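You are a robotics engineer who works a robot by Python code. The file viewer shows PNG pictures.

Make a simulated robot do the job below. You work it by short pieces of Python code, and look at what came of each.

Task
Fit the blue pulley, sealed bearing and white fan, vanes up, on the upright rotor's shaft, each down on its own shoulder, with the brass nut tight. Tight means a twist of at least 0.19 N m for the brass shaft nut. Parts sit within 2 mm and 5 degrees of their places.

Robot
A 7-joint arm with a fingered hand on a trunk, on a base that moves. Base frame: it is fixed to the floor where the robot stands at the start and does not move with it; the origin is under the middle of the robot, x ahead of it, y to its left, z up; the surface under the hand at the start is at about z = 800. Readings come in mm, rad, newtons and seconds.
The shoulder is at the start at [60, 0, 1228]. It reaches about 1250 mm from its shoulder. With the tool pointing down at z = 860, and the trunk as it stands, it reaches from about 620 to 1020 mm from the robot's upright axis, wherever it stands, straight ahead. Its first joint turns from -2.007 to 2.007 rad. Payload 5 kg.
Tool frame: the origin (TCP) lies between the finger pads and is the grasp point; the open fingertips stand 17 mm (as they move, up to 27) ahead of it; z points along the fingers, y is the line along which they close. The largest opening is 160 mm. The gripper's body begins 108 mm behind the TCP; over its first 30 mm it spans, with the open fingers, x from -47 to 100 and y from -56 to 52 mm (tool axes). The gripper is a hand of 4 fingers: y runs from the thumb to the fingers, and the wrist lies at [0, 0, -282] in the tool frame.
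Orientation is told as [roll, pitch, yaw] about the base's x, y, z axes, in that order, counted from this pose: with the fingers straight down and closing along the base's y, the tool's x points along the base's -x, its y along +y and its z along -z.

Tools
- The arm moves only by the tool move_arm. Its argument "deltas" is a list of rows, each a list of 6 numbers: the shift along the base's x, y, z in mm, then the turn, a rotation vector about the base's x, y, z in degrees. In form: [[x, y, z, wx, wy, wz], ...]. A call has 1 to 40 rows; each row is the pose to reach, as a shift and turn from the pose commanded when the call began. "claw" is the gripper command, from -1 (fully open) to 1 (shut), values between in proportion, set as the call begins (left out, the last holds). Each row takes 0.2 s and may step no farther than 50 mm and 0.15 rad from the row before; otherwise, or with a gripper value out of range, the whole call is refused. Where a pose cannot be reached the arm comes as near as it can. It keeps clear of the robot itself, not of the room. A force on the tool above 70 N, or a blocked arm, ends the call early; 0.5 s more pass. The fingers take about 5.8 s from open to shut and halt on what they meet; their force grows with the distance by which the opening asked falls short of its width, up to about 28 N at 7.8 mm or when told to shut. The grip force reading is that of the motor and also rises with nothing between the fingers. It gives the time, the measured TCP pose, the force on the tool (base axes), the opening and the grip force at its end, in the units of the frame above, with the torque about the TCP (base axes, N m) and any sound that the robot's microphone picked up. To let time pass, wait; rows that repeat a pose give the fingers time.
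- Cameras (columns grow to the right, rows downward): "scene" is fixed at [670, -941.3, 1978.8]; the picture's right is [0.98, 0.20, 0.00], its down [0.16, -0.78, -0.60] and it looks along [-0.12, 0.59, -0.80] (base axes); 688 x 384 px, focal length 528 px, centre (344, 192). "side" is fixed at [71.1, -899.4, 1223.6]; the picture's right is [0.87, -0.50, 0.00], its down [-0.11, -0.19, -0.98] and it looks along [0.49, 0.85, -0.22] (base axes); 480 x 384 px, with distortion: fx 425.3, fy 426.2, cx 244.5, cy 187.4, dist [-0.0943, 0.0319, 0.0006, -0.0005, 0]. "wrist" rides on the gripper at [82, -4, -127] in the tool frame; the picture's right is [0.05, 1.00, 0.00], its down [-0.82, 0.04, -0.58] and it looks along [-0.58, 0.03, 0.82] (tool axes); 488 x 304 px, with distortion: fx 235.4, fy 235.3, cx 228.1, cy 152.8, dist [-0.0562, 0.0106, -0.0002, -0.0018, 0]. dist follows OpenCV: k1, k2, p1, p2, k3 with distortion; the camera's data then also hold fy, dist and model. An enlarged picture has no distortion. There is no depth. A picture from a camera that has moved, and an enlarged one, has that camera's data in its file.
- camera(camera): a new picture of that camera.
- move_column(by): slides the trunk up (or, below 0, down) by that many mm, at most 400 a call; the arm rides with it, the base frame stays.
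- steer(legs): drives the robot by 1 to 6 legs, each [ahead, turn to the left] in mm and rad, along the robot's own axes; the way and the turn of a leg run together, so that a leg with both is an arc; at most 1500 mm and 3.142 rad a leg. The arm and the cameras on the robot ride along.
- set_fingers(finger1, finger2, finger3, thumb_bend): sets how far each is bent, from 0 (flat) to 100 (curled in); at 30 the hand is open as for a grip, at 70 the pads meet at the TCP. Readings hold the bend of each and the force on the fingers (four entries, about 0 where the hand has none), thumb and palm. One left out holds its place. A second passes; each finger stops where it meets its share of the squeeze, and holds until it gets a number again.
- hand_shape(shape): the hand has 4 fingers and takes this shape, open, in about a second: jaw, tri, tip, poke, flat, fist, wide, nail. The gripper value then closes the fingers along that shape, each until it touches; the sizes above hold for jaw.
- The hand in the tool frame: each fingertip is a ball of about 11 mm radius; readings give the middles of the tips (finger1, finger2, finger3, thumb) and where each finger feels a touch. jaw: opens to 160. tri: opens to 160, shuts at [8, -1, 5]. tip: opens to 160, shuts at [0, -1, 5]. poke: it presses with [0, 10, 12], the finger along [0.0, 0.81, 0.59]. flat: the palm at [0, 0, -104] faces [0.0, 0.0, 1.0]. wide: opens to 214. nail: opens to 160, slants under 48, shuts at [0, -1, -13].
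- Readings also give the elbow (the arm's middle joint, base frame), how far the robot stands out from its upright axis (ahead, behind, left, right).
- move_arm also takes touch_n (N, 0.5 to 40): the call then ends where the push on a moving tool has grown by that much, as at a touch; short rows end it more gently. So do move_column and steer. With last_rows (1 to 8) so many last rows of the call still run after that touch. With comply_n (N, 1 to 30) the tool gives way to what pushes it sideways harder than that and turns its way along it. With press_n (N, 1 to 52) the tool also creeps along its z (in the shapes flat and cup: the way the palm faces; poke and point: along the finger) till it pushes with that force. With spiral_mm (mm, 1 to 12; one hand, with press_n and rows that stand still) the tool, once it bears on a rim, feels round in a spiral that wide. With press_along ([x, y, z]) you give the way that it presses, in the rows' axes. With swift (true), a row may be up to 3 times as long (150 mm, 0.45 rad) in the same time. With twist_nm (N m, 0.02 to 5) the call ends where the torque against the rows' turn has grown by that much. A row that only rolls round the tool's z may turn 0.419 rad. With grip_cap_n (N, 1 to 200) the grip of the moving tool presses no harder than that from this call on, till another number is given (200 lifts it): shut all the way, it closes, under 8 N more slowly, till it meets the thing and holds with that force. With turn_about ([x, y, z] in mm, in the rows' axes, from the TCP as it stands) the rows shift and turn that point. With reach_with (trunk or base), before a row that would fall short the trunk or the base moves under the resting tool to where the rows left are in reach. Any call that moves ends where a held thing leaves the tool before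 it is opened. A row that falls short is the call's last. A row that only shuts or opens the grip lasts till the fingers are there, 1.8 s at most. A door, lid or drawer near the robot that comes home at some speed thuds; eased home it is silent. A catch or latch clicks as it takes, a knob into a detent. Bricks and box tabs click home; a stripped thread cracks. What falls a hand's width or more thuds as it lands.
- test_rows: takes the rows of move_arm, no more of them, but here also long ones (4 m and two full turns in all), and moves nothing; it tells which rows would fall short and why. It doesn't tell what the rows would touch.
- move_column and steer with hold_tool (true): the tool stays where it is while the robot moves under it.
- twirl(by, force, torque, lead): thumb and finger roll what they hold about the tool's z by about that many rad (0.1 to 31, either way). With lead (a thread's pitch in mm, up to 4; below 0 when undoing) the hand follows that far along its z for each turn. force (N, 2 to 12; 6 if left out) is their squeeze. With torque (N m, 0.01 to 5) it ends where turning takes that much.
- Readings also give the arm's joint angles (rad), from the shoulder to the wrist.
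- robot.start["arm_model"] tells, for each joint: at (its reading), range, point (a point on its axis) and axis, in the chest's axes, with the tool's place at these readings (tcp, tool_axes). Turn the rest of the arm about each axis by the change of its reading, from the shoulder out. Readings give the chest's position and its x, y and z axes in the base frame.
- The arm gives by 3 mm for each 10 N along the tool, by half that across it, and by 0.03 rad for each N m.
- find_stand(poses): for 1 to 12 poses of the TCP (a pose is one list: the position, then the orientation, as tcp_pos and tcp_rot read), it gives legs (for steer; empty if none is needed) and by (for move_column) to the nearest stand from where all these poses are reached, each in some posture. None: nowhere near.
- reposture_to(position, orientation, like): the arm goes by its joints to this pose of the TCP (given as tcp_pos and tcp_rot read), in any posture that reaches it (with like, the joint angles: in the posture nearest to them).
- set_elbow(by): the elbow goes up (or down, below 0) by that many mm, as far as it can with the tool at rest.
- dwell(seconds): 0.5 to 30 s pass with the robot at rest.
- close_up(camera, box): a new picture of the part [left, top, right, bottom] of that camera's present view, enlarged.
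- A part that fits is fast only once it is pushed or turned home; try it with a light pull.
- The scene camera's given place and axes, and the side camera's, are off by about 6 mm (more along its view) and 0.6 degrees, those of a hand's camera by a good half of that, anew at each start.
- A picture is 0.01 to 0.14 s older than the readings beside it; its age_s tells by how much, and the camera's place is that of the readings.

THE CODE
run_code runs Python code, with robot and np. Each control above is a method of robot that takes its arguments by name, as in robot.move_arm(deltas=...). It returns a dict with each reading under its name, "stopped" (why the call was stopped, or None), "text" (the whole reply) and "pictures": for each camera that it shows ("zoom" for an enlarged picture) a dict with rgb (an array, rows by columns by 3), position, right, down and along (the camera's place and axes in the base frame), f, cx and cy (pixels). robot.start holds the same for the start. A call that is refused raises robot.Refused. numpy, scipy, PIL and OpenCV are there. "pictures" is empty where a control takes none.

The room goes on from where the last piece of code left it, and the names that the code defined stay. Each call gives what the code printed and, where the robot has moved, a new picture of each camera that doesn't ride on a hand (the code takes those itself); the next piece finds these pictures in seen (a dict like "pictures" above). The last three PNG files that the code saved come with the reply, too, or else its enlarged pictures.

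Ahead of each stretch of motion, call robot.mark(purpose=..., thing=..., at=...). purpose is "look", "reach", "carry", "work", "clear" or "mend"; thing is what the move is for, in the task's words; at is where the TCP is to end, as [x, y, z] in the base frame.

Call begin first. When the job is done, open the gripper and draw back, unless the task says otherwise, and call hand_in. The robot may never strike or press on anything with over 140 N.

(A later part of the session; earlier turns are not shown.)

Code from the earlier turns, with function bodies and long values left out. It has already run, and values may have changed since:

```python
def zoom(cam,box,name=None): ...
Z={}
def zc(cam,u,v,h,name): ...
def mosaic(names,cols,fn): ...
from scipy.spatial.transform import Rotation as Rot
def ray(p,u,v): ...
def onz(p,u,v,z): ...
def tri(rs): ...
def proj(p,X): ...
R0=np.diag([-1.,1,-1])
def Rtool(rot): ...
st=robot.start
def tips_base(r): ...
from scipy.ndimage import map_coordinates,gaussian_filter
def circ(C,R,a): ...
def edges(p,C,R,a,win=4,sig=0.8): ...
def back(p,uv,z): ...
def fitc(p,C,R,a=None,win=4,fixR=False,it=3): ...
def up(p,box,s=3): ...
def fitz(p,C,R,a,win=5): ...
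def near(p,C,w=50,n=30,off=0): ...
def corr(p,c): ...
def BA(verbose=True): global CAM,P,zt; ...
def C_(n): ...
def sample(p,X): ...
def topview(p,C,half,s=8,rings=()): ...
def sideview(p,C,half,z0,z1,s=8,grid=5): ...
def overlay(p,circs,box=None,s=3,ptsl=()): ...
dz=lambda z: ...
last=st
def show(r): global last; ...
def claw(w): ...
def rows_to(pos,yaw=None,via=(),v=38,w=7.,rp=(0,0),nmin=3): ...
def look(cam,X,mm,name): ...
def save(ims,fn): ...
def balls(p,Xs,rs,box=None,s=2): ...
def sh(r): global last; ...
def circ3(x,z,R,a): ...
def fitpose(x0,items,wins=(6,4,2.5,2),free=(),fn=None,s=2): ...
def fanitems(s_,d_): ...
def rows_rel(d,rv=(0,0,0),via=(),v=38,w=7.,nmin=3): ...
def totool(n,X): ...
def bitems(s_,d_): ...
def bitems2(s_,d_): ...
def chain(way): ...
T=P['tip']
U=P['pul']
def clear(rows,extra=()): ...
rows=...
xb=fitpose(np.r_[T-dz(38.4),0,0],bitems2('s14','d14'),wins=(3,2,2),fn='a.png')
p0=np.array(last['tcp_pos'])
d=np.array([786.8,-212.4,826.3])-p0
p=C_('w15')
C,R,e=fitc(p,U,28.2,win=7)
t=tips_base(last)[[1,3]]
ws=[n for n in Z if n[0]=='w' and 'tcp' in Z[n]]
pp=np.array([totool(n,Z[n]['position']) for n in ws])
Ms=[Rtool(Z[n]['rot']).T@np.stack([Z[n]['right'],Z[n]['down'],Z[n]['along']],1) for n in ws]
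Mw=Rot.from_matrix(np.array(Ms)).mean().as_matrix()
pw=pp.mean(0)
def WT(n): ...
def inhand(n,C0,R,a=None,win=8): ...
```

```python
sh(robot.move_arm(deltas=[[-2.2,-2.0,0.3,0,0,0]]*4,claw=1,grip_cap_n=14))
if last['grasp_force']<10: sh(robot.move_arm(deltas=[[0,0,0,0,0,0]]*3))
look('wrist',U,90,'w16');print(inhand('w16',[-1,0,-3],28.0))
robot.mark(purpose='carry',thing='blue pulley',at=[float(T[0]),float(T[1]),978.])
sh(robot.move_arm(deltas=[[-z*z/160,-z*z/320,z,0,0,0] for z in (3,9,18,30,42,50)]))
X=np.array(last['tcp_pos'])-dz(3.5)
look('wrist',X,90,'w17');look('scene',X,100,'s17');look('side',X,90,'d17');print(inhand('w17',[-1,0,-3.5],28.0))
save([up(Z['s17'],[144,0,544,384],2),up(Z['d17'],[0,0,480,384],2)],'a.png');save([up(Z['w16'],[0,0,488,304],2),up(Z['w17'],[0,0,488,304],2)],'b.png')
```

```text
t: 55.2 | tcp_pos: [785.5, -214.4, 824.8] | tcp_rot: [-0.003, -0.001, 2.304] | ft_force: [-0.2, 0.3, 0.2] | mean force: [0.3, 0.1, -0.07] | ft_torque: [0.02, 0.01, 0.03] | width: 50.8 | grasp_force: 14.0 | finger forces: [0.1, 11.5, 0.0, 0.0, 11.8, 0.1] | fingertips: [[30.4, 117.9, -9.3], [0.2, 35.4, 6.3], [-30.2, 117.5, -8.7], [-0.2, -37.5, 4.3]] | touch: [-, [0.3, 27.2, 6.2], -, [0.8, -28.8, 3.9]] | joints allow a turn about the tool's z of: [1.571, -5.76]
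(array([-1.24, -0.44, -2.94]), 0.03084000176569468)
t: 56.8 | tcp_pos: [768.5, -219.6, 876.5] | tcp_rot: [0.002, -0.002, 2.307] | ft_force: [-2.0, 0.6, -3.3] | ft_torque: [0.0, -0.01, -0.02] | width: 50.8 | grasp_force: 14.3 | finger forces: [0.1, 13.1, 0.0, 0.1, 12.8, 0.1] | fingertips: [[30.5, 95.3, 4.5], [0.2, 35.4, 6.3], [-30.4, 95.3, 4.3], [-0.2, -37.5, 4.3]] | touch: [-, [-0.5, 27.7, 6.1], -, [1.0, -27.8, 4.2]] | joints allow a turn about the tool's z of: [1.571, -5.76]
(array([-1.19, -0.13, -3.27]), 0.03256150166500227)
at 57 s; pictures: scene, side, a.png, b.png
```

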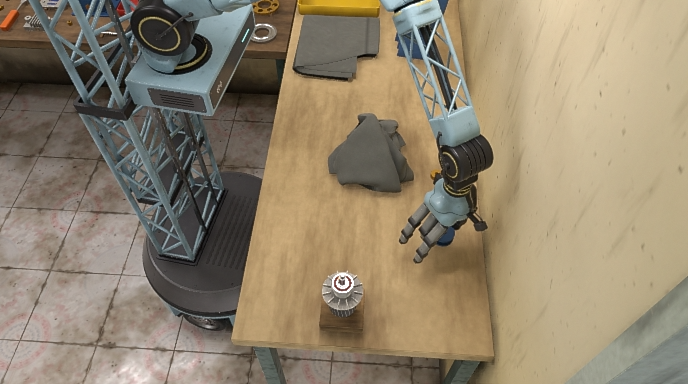

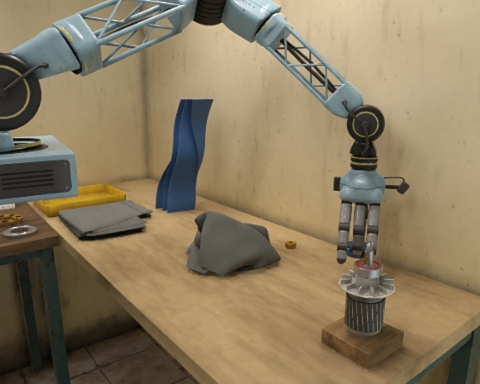

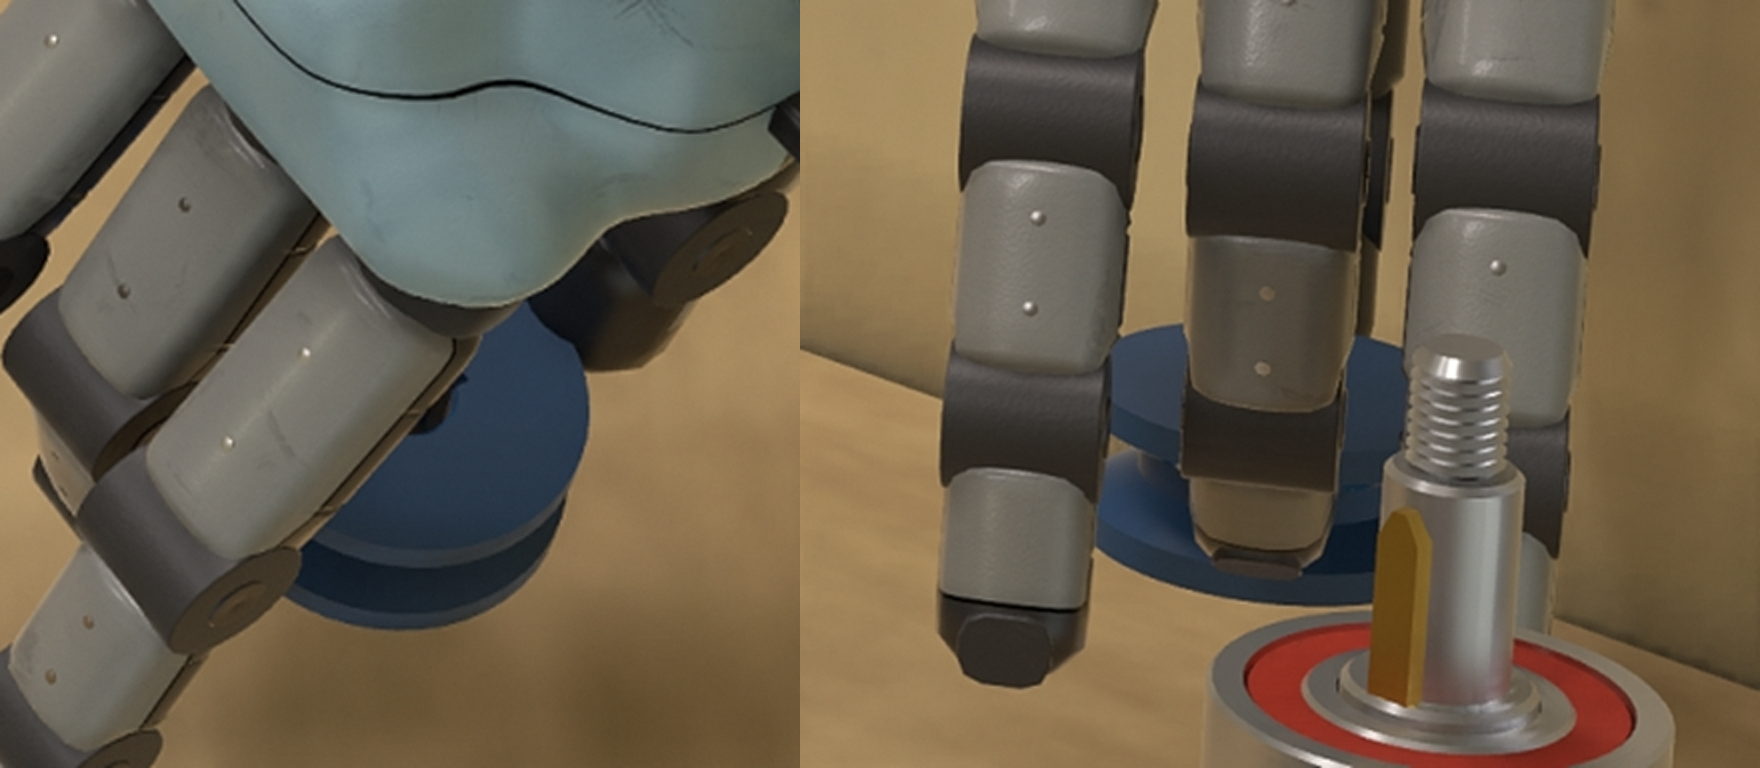

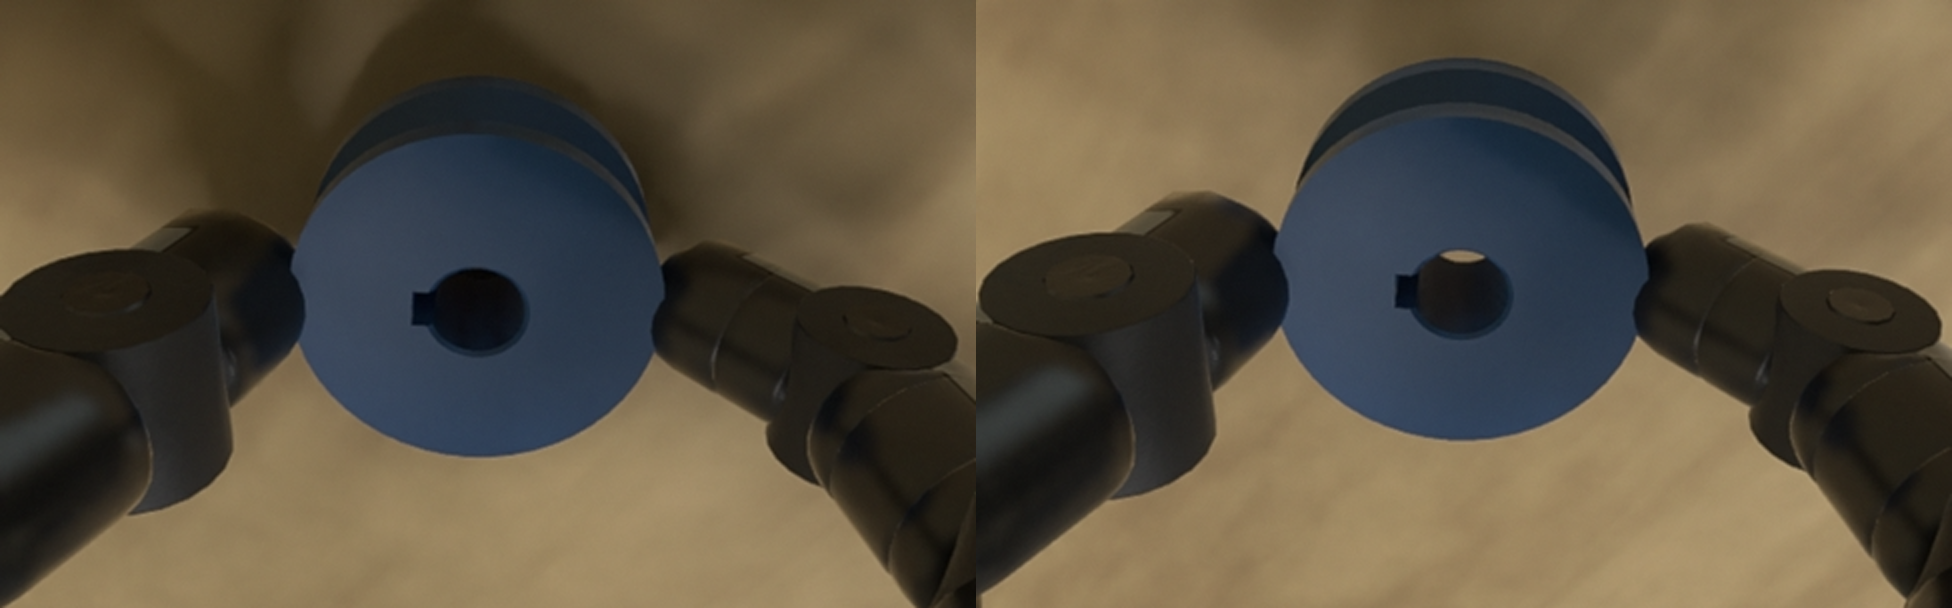

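```python
p=C_('d_pul');sv=sideview(p,T,12,T[2]-40,T[2]-10,30)
d=T[:2]-p['position'][:2];az=np.degrees(np.arctan2(-d[1],-d[0]))%360;print('cam az',az)
row=sv[int(13*30):int(17*30)].astype(float).mean(0);g=np.linalg.norm(np.gradient(gaussian_filter(row,(2,0)),axis=0),axis=1)
from scipy.signal import find_peaks
print([(round((i+.5)/30-12,2),round(g[i],1)) for i in find_peaks(g,height=.8)[0]])
tv=np.clip(topview(WT('w17'),[-1.19,-0.13,-3.27],15,30,(7.3,))*2.5,0,255).astype(np.uint8)
save([sv,tv],'a.png')
```

```text
cam az 222.44882719553434
[(np.float64(-11.48), np.float64(1.2)), (np.float64(-10.72), np.float64(1.2)), (np.float64(-7.05), np.float64(8.4)), (np.float64(-2.98), np.float64(4.8)), (np.float64(-1.58), np.float64(3.3)), (np.float64(1.25), np.float64(1.8)), (np.float64(1.42), np.float64(1.7)), (np.float64(1.95), np.float64(1.7)), (np.float64(2.55), np.float64(1.1)), (np.float64(4.15), np.float64(0.9)), (np.float64(4.58), np.float64(1.1)), (np.float64(5.05), np.float64(2.1)), (np.float64(5.75), np.float64(4.1)), (np.float64(6.18), np.float64(1.0)), (np.float64(6.75), np.float64(2.1)), (np.float64(7.12), np.float64(4.4))]
at 57 s; pictures: a.png
```

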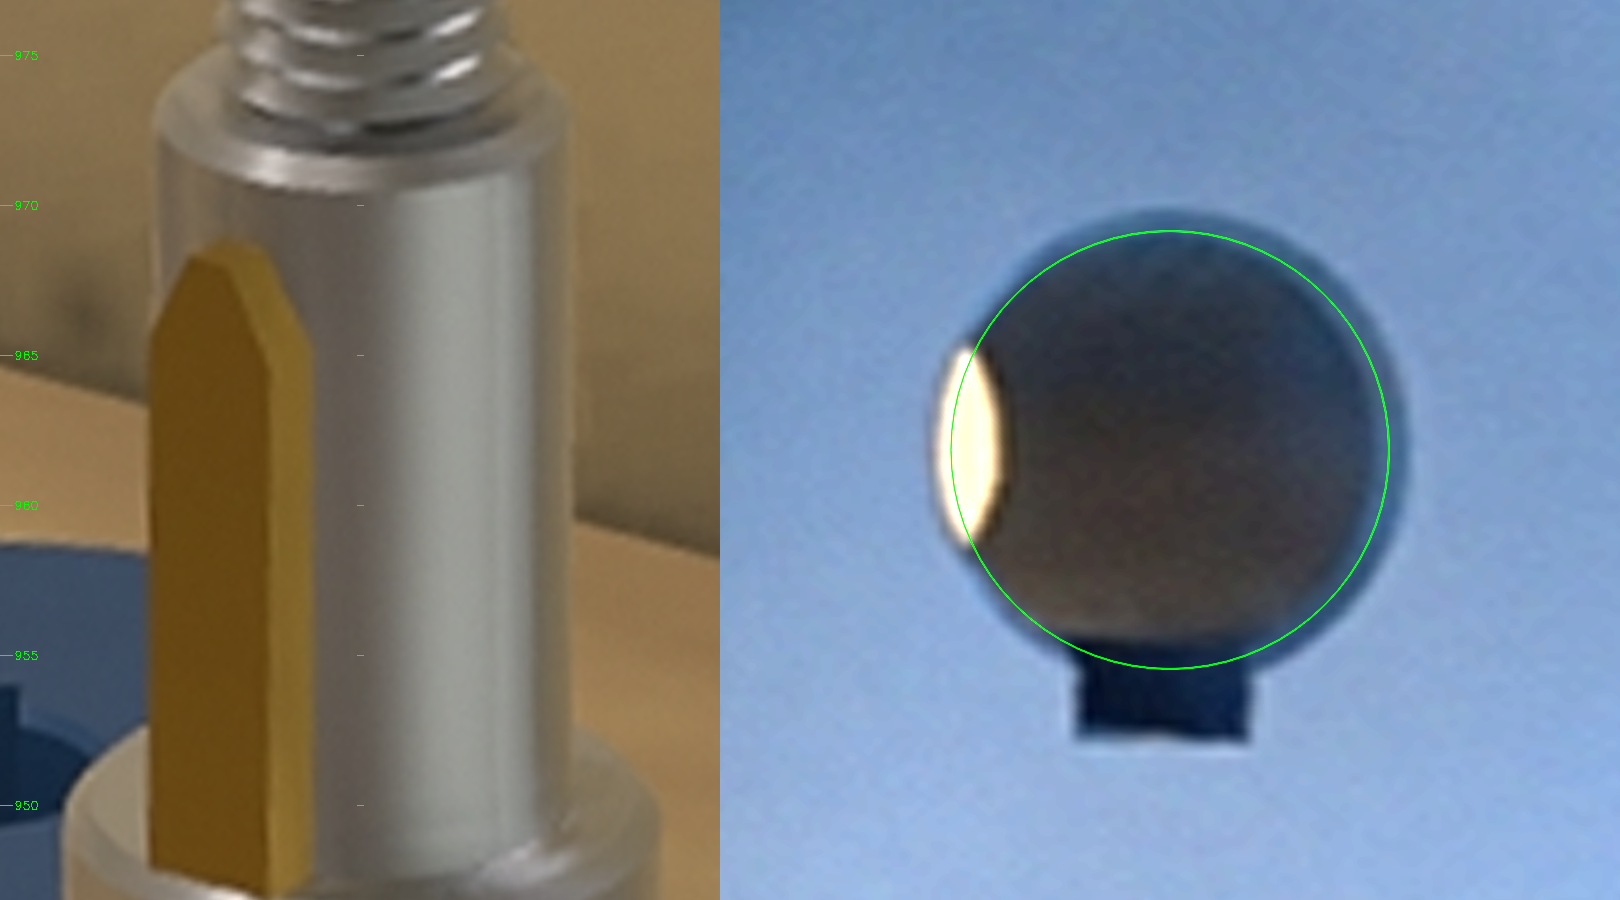

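```python
p0=np.array(last['tcp_pos']);d=T+dz(36)-p0
rows=rows_rel(d,[0,0,147.0],via=[[-45,-25,100],d*[.6,.6,1]+dz(45),d+dz(35)],v=34,w=8.0)
print(clear(rows))
for r in rows:
    c=p0+r[:3];dd=np.linalg.norm(c[:2]-T[:2]);assert dd>80 or c[2]-28>T[2]+4,(dd,c)
print(robot.test_rows(deltas=rows)['text'])
show(robot.move_arm(deltas=rows))
X=np.array(last['tcp_pos'])-dz(3.7)
look('wrist',X,90,'w18');look('scene',X-dz(10),100,'s18');look('side',X-dz(20),90,'d18');print(inhand('w18',[-1,0,-3.5],28.0))
def pitems(s_,d_): return [(s_,0,28,-70,70),(s_,0,28,110,150),(s_,0,28,-150,-110),(s_,-24,28,-60,60),(d_,0,28,-5,125),(d_,-4,28,-5,85),(d_,-24,28,-15,85)]
xp=fitpose(np.r_[X,0,0],pitems('s18','d18'),wins=(6,4,3,2,2),fn='a.png');print(xp[:3]-T)
```

```text
[(40, 120), (40, 119), (40, 118), (40, 112), (40, 104), (42, 96), (44, 89), (49, 86), (55, 87), (64, 90), (76, 97), (89, 107), (101, 116), (116, 124), (133, 127), (145, 123), (149, 119), (153, 99), (159, 81), (166, 66), (175, 55), (184, 48), (194, 45), (202, 44), (208, 44), (213, 43), (214, 40), (213, 39)]
every row is in reach
fingertips at the last pose, as now bent (base frame): [[653.0, -399.0, 1018.0], [599.0, -438.0, 1017.0], [662.0, -458.0, 1019.0], [526.0, -450.0, 1019.0]]
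t: 62.8
tcp_pos: [564.3, -443.9, 1022.4]
tcp_rot: [-0.003, -0.001, -1.413]
ft_force: [0.1, -0.6, -2.7]
ft_torque: [-0.03, 0.01, 0.01]
width: 50.8
grasp_force: 14.0
shape: tip
bend: [27.0, 58.0, 26.0, 57.0]
finger forces: [0.0, 13.0, 0.1, 0.0, 13.0, 0.1]
fingertips: [[30.5, 95.3, 4.5], [0.2, 35.4, 6.3], [-30.4, 95.3, 4.3], [-0.2, -37.5, 4.3]]
touch: [-, [-0.1, 28.0, 5.5], -, [1.1, -27.6, 3.2]]
joint angles: [0.602, 0.621, -0.157, 1.77, 0.129, 0.761, -0.984]
elbow: [324.6, -189.1, 1606.4]
joints allow a turn about the tool's z of: [4.712, -2.967]
trunk travel left (down, up): [-583.0, 407.0]
robot x, y, heading: [-1.5, 2.8, -0.002]
stands out: [677.0, 310.0, 350.0, 512.0]
chest position: [-0.1, 0.6, 1227.4]
chest axes: [[1.0, 0.0, -0.0001], [0.0, 1.0, 0.0003], [0.0001, -0.0003, 1.0]]
(array([-1.18, -0.08, -3.34]), 0.03338894429787409)
pose [ 563.42 -442.23 1018.34    0.04    0.2 ] med 0.19 178 {}
[-0.32  0.23 31.48]
at 63 s; pictures: scene, side, a.png
```

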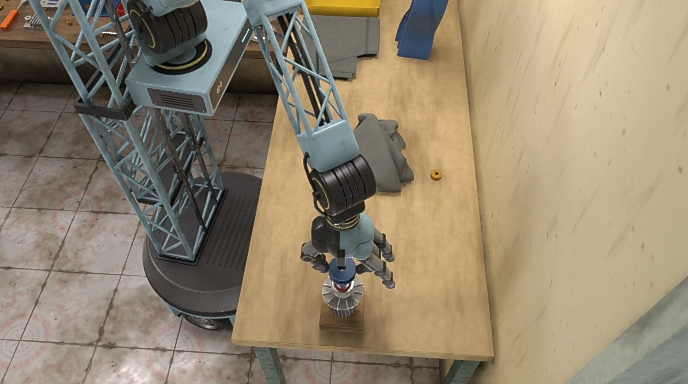

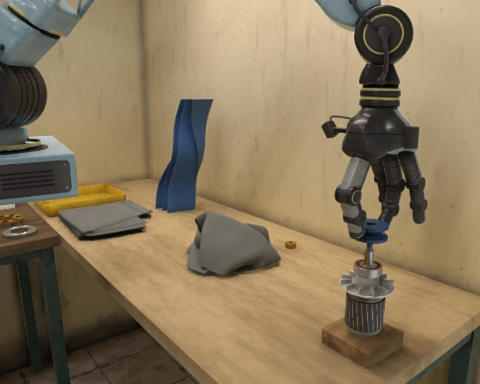

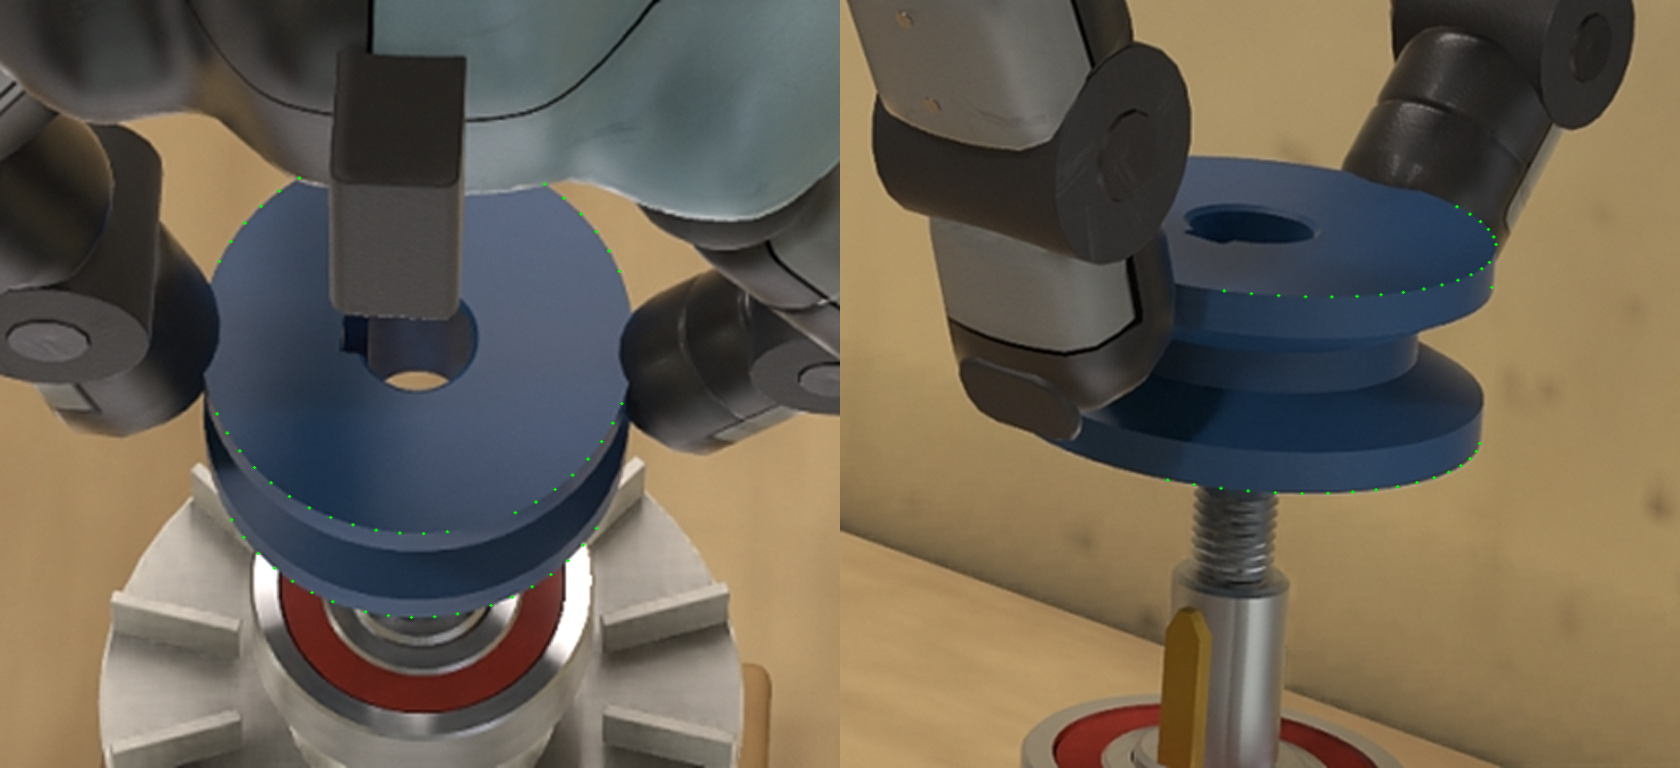

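```python
zs=[2,5,9,13,16.5,19,20.5,22,23.5,25,26.5,28,30,33,36,39,41.5,43,44,45,46,47]
sh(robot.move_arm(deltas=[[-0.1,0.2,-z,0,0,0] for z in zs],touch_n=7))
X=np.array(last['tcp_pos'])-dz(3.9)
look('wrist',X,90,'w19');look('scene',X-dz(5),100,'s19');look('side',X-dz(15),90,'d19');print(inhand('w19',[-1,0,-3.5],28.0))
xp=fitpose(np.r_[T[:2],X[2],0,0],pitems('s19','d19'),wins=(6,4,3,2,2),fn='a.png');print(xp[:3]-T)
save([up(Z['w19'],[0,0,488,304],2)],'b.png')
```

```text
t: 67.5 | tcp_pos: [564.6, -443.6, 977.2] | tcp_rot: [-0.002, -0.002, -1.414] | ft_force: [-1.4, 0.4, 2.5] | ft_torque: [0.02, 0.03, -0.08] | width: 50.6 | grasp_force: 14.0 | finger forces: [0.1, 13.4, 0.1, 0.0, 13.7, 0.0] | fingertips: [[30.5, 95.3, 4.5], [0.2, 35.4, 6.3], [-30.4, 95.3, 4.3], [-0.2, -37.5, 4.3]] | touch: [-, [-0.3, 27.6, 5.8], -, [0.6, -28.2, 3.8]] | joints allow a turn about the tool's z of: [4.712, -2.967]
(array([-1.24, -0.11, -2.8 ]), 0.015798812653121885)
pose [ 563.87 -442.73  974.44    0.      0.01] med 0.19 167 {}
[  0.12  -0.27 -12.41]
at 67 s; pictures: scene, side, a.png, b.png
```

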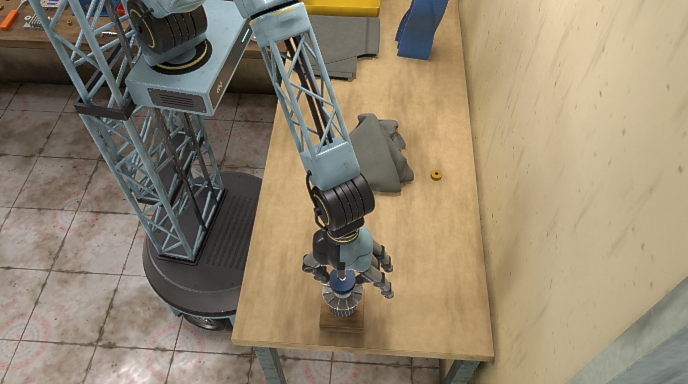

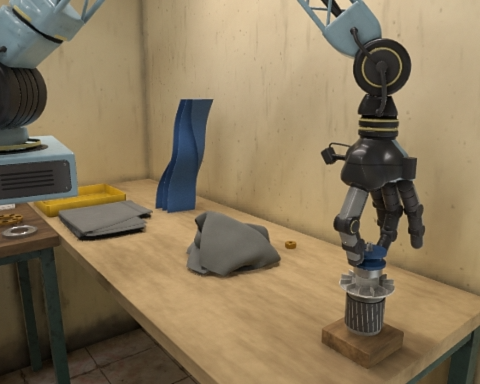

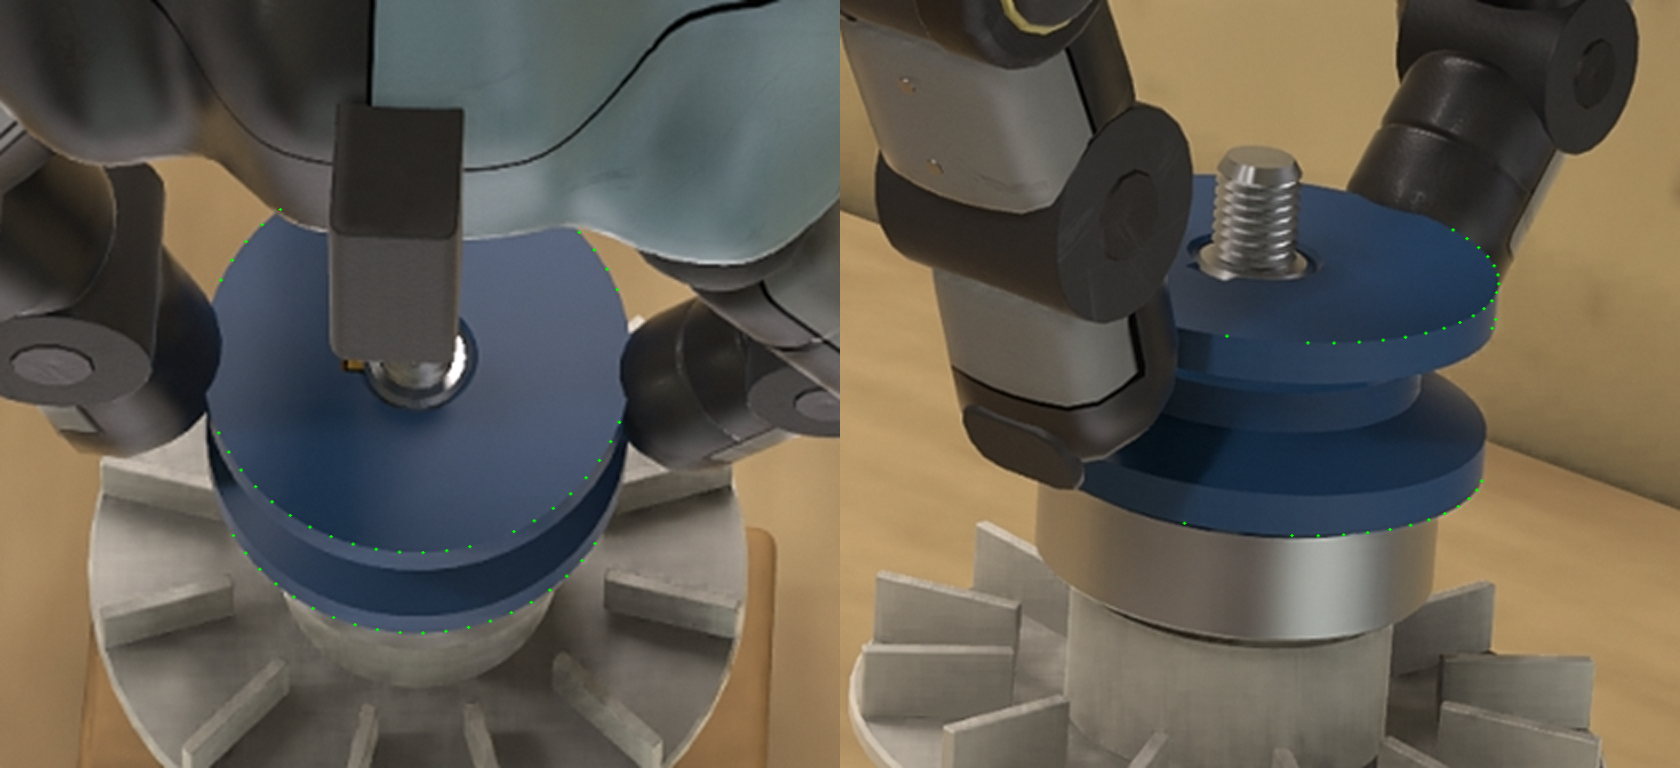

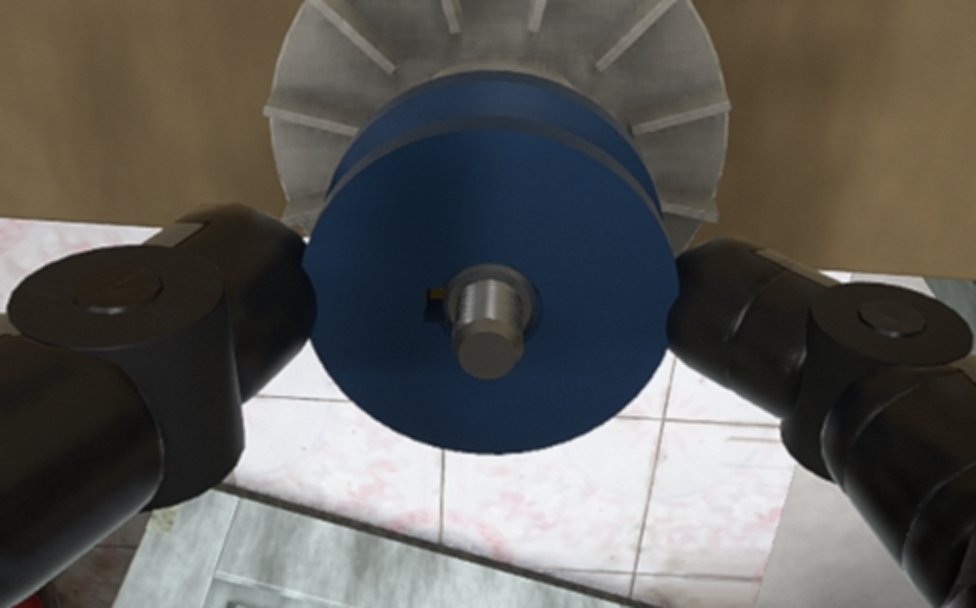

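```python
N=P['nut'];ps=corr(st['pictures']['scene'],CAM['scene']);pd=corr(st['pictures']['side'],CAM['side'])
print('cloth',tri([ray(ps,368,116),ray(pd,208,212)]),[onz(ps,*uv,zt) for uv in[(413,178),(405,142)]])
p0=np.array(last['tcp_pos'])
robot.mark(purpose='clear',thing='blue pulley',at=[float(p0[0]),float(p0[1]),1020.])
sh(robot.move_arm(deltas=[[0,0,0,0,0,0]],claw=claw(66)))
robot.mark(purpose='reach',thing='brass nut',at=[float(N[0]),float(N[1]),819.])
p0=np.array(last['tcp_pos'])
rows=rows_to([N[0],N[1],862],-8,via=[p0+dz(80),p0+[20,50,95],[N[0]-40,N[1]-80,1030],[N[0]-10,N[1]-10,940]],v=44,w=8.)
print(clear(rows));print(robot.test_rows(deltas=rows)['text'])
```

```text
cloth (array([525.49,  88.4 , 911.01]), [0.73, 0.73]) [array([675.83, -12.91, 798.68]), array([635.55, 115.71, 798.68])]
t: 69.6 | tcp_pos: [564.7, -443.6, 977.4] | tcp_rot: [-0.002, -0.002, -1.414] | ft_force: [-0.2, 0.0, 0.6] | mean force: [-0.03, 0.12, 0.06] | ft_torque: [0.0, 0.0, -0.01] | width: 66.4 | grasp_force: 0.0 | finger forces: [0.1, 0.0, 0.0, 0.1, 0.0, 0.0] | fingertips: [[29.1, 124.1, -14.0], [0.1, 42.6, 6.1], [-30.1, 123.9, -14.2], [0.5, -46.3, 4.6]] | joints allow a turn about the tool's z of: [4.712, -2.967]
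[(212, 37), (211, 37), (207, 34), (198, 35), (184, 44), (168, 64), (151, 92), (134, 125), (118, 152), (103, 182), (89, 215), (76, 244), (64, 269), (54, 295), (47, 317), (42, 333), (40, 344), (40, 350), (41, 353), (40, 353)]
every row is in reach
fingertips at the last pose, as now bent (base frame): [[725.0, 132.0, 874.0], [743.0, 48.0, 854.0], [784.0, 124.0, 874.0], [731.0, -40.0, 856.0]]
at 70 s; pictures: scene, side
```

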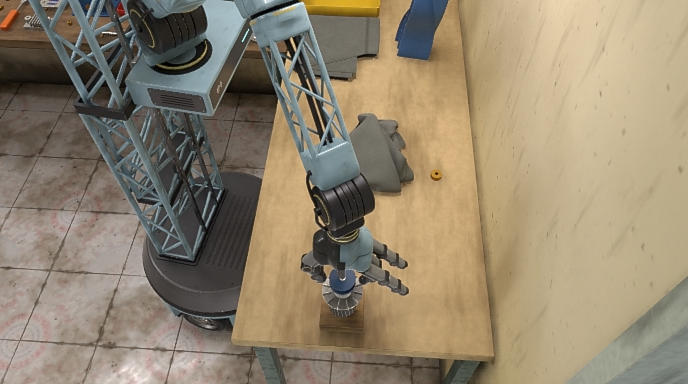

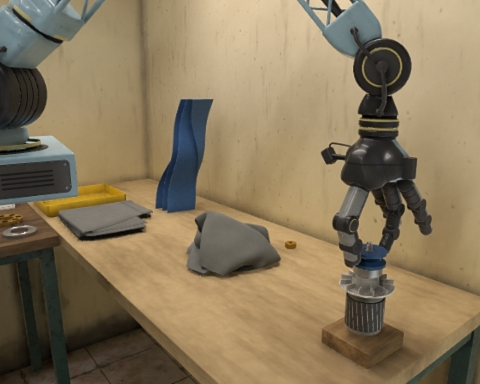

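```python
sh(robot.move_arm(deltas=rows))
look('wrist',N,70,'w20');look('scene',T-dz(20),100,'s20');look('side',T-dz(30),100,'d20')
xp=fitpose(np.r_[T-dz(12.4),0,0],pitems('s20','d20'),wins=(3,2,2),fn='a.png');print(xp[:3]-T)
p=C_('w20');print(fitc(p,N,5.3,win=9),N)
print(fitc(C_('s_nut'),N,5.3),fitc(C_('d_nut'),N,5.3))
pt=WT('w20');print(fitc(pt,R0@totool('w20',N),5.3,win=10),R0@totool('w20',N))
save([overlay(p,[(N,5.3),(N,16)],None,2),sideview(C_('d_nut'),N,22,790,822,18)],'b.png')
```

```text
t: 74.1 | tcp_pos: [737.2, 5.4, 860.9] | tcp_rot: [-0.003, 0.001, -0.141] | ft_force: [0.7, -0.4, 0.3] | ft_torque: [0.0, -0.01, 0.0] | width: 66.4 | grasp_force: 0.1 | finger forces: [0.0, 0.0, 0.0, 0.0, 0.0, 0.0] | fingertips: [[29.5, 123.5, -14.9], [0.1, 42.6, 6.1], [-29.7, 124.6, -14.4], [0.5, -46.3, 4.6]] | joints allow a turn about the tool's z of: [5.236, -2.443]
pose [ 563.88 -442.73  974.39    0.02    0.01] med 0.01 181 {}
[  0.13  -0.27 -12.46]
(array([737.5 ,   4.8 , 812.62]), np.float64(5.351068807913494), 0.002170325193204814) [738.08   4.9  812.62]
(array([738.19,   4.91, 812.62]), np.float64(5.342553021839957), 0.001595576250942532) (array([737.99,   4.9 , 812.62]), np.float64(5.3107162472393155), 0.0035547951981067527)
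(array([ -0.46,  -0.51, -48.28]), np.float64(5.335520271386223), 0.0015259629229693594) [  0.99  -0.23 -48.28]
at 74 s; pictures: scene, side, a.png, b.png
```

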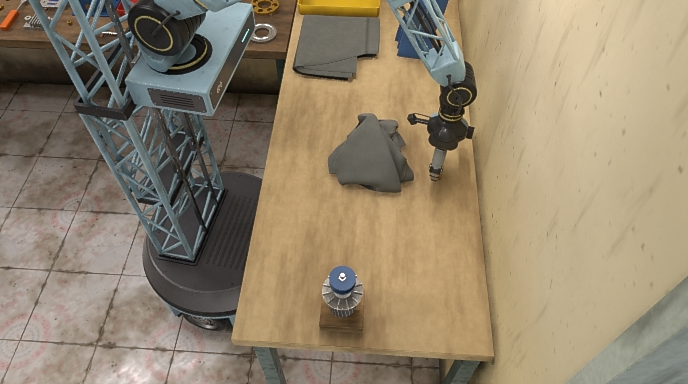

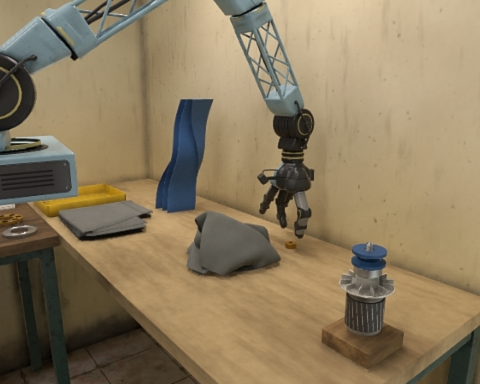

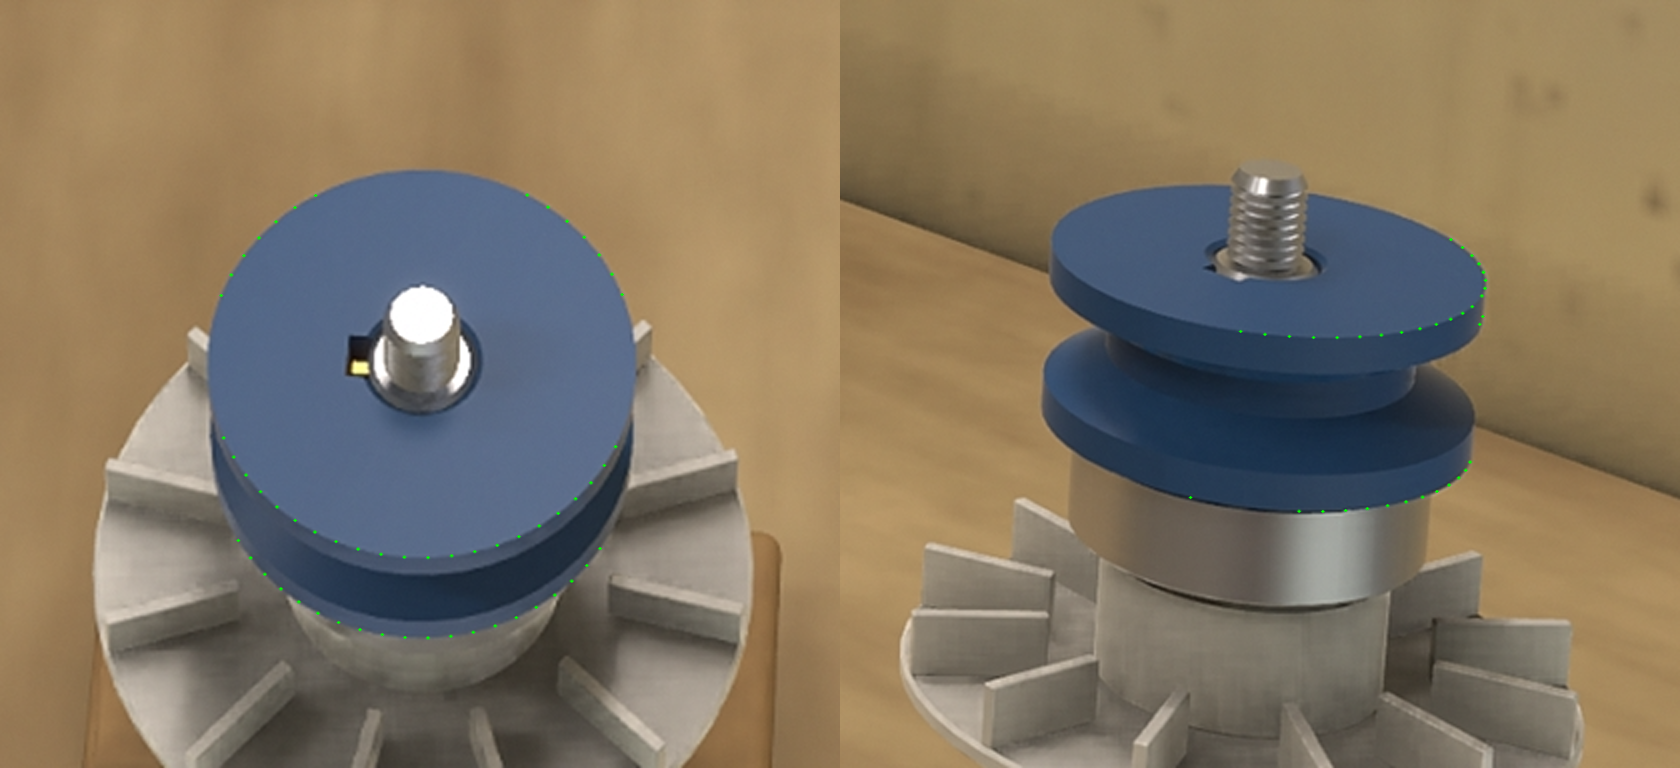

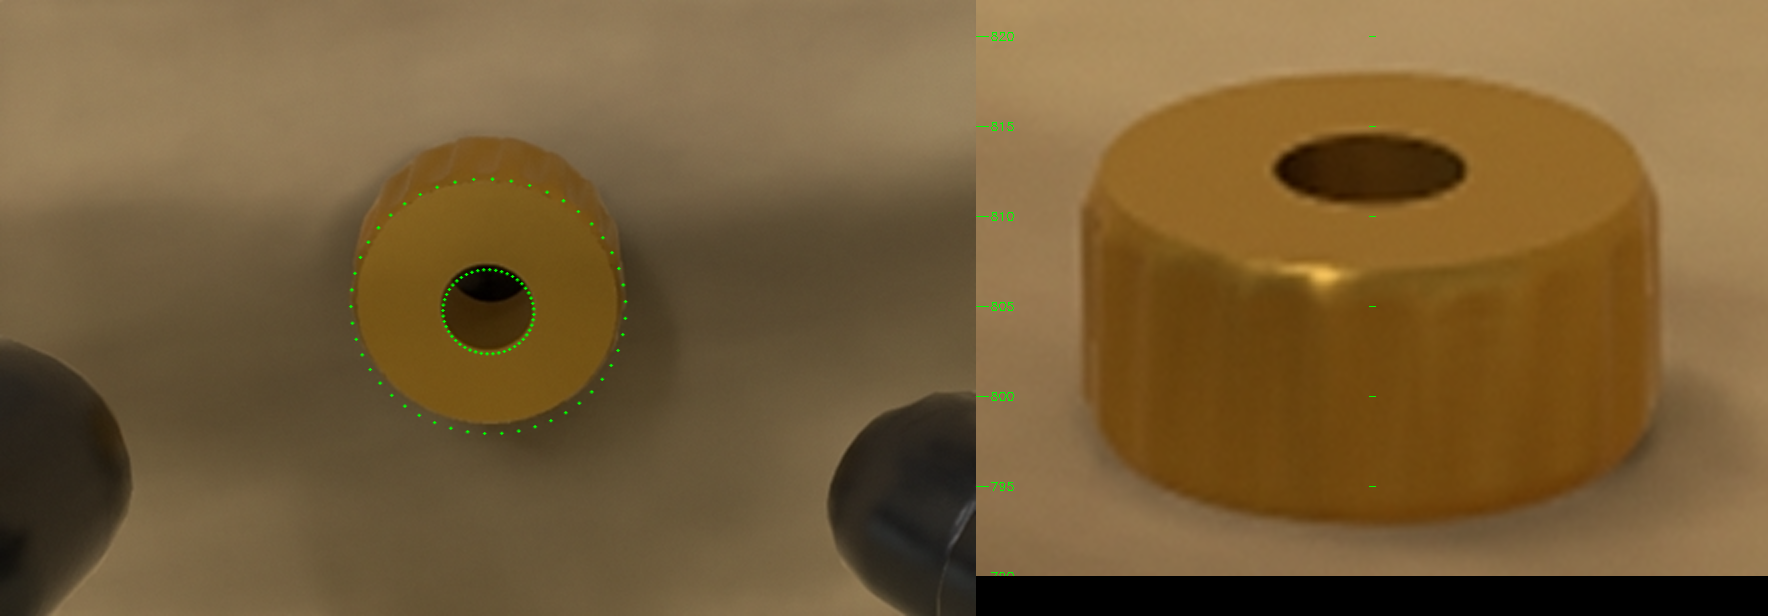

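```python
zs=[3,8,13,18,23,28,33,37,39.5,41,42,43,44]
sh(robot.move_arm(deltas=[[0.4,-0.55,-z,0,0,0] for z in zs],touch_n=2.5,claw=claw(40)))
look('wrist',N,70,'w21');look('side',N,80,'d21')
pt=WT('w21');print(fitc(pt,[-1,0,-5.4],5.3,win=10))
save([up(Z['w21'],[0,0,488,304],2),up(Z['d21'],[0,0,480,384],2)],'a.png')
```

```text
t: 76.9 | tcp_pos: [737.9, 4.7, 818.7] | tcp_rot: [-0.005, 0.001, -0.141] | ft_force: [0.2, 0.4, 0.2] | ft_torque: [0.0, -0.01, 0.0] | width: 39.6 | grasp_force: 0.0 | finger forces: [0.0, 0.0, 0.0, 0.0, 0.1, 0.1] | fingertips: [[30.7, 122.6, -13.6], [-0.4, 29.9, 5.5], [-30.0, 122.5, -13.0], [0.4, -33.0, 3.6]] | joints allow a turn about the tool's z of: [5.236, -2.443] | stopped in row 12: the force on the tool changed by as much as was asked; the commanded pose now lies on the row's line, as far along as the tool got
(array([-1.06, -0.04, -5.4 ]), np.float64(5.302141161095023), 0.013147227915422555)
at 77 s; pictures: scene, side, a.png
```

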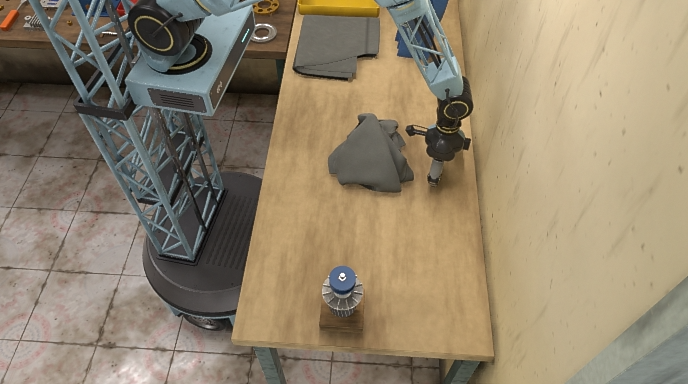

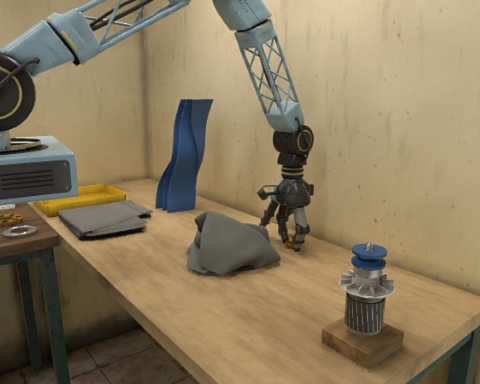

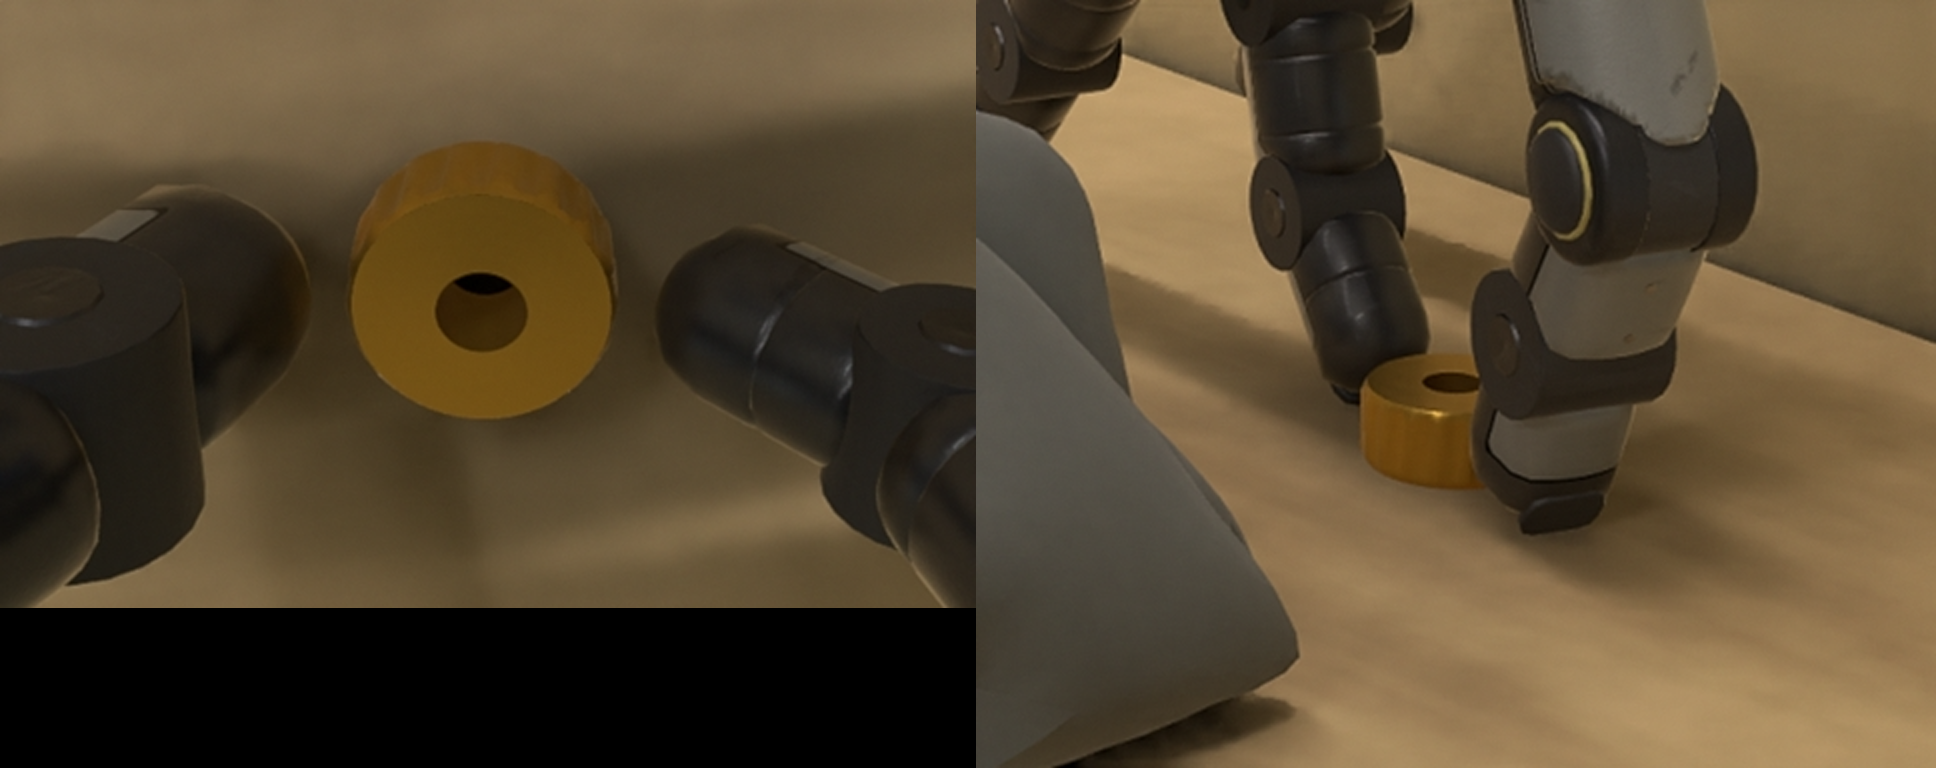

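```python
sh(robot.move_arm(deltas=[[0,0,0.3,0,0,0]],claw=1,grip_cap_n=9))
if last['grasp_force']<7: sh(robot.move_arm(deltas=[[0,0,0,0,0,0]]*3))
look('wrist',N,70,'w22');c,r_,e=fitc(WT('w22'),[-1,0,-5.7],5.3,win=10);print(c,r_)
assert last['width']>24 and min(last['finger forces'][1],last['finger forces'][4])>5 and abs(c[0]+1)<1
robot.mark(purpose='carry',thing='brass nut',at=[float(T[0]),float(T[1]),1005.])
p0=np.array(last['tcp_pos']);d=T+dz(21)-N
rows=rows_rel(d,[0,0,-82.0],via=[[0,0,110],[-40,-70,215],d*[.85,.85,1]+dz(45),d+dz(40)],v=40,w=8.0)
print(clear(rows))
for r in rows:
    c=N+r[:3];dd=np.linalg.norm(c[:2]-T[:2]);assert dd>80 or c[2]-14>T[2]+4,(dd,c)
show(robot.move_arm(deltas=rows))
X=np.array(last['tcp_pos'])-dz(6.2)
look('wrist',X,70,'w23');look('scene',X-dz(8),90,'s23');look('side',X-dz(12),80,'d23');print(fitc(WT('w23'),[-1,0,-5.9],5.3,win=10))
def nitems(s_,d_): return [(s_,0,15.2,-70,70),(s_,0,5.3,-100,100),(s_,-13.5,15.7,-60,60),(d_,0,15.2,-5,125),(d_,0,5.3,-30,200),(d_,-13.8,15.4,-15,70)]
xn=fitpose(np.r_[X,0,0],nitems('s23','d23'),wins=(7,5,3,2,2),fn='a.png');print(xn[:3]-T)
save([up(Z['w22'],[0,0,488,304],2),up(Z['w23'],[0,0,488,304],2)],'b.png')
```

```text
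t: 78.4 | tcp_pos: [738.1, 4.7, 819.2] | tcp_rot: [-0.003, 0.001, -0.141] | ft_force: [0.5, 0.3, -0.4] | ft_torque: [-0.02, -0.01, -0.01] | width: 28.6 | grasp_force: 9.4 | finger forces: [0.0, 6.9, 0.0, 0.1, 7.1, 0.0] | fingertips: [[30.3, 109.9, -3.9], [-0.5, 23.0, 6.0], [-30.2, 113.1, -4.9], [0.3, -26.4, 4.2]] | touch: [-, [-1.1, 15.2, 5.6], -, [0.4, -16.0, 5.0]] | joints allow a turn about the tool's z of: [5.236, -2.443]
[-1.27 -0.08 -5.7 ] 5.296562759945282
[(40, 353), (38, 353), (35, 351), (33, 347), (32, 339), (34, 326), (39, 308), (47, 287), (56, 265), (67, 243), (79, 220), (92, 192), (107, 165), (122, 142), (138, 119), (154, 93), (170, 72), (185, 57), (196, 48), (204, 44), (210, 42), (211, 38), (211, 37)]
t: 83.5
tcp_pos: [563.3, -444.0, 1013.7]
tcp_rot: [-0.001, 0.001, -1.569]
ft_force: [0.1, -1.4, -0.9]
ft_torque: [0.04, 0.02, -0.02]
width: 27.7
grasp_force: 8.7
shape: tip
bend: [18.0, 64.0, 27.0, 63.0]
finger forces: [0.0, 7.0, 0.0, 0.0, 6.9, 0.1]
fingertips: [[29.7, 102.4, 1.9], [0.4, 24.4, 5.4], [-30.1, 94.5, 5.0], [0.3, -26.4, 4.2]]
touch: [-, [-0.2, 14.7, 6.7], -, [0.6, -16.2, 5.3]]
joint angles: [0.583, 0.635, -0.187, 1.773, 0.161, 0.749, -0.852]
elbow: [334.1, -188.3, 1604.8]
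joints allow a turn about the tool's z of: [4.538, -3.142]
trunk travel left (down, up): [-582.0, 408.0]
robot x, y, heading: [-1.5, 2.8, -0.002]
stands out: [680.0, 310.0, 350.0, 513.0]
chest position: [-0.1, 0.6, 1227.5]
chest axes: [[1.0, 0.0, -0.0001], [0.0, 1.0, 0.0003], [0.0001, -0.0003, 1.0]]
(array([-1.44,  0.22, -5.9 ]), np.float64(5.3124894721265505), 0.002335170577725698)
pose [ 563.15 -442.67 1006.25    0.08   -0.67] med 0.21 286 {}
[-0.6  -0.21 19.4 ]
at 83 s; pictures: scene, side, a.png, b.png
```

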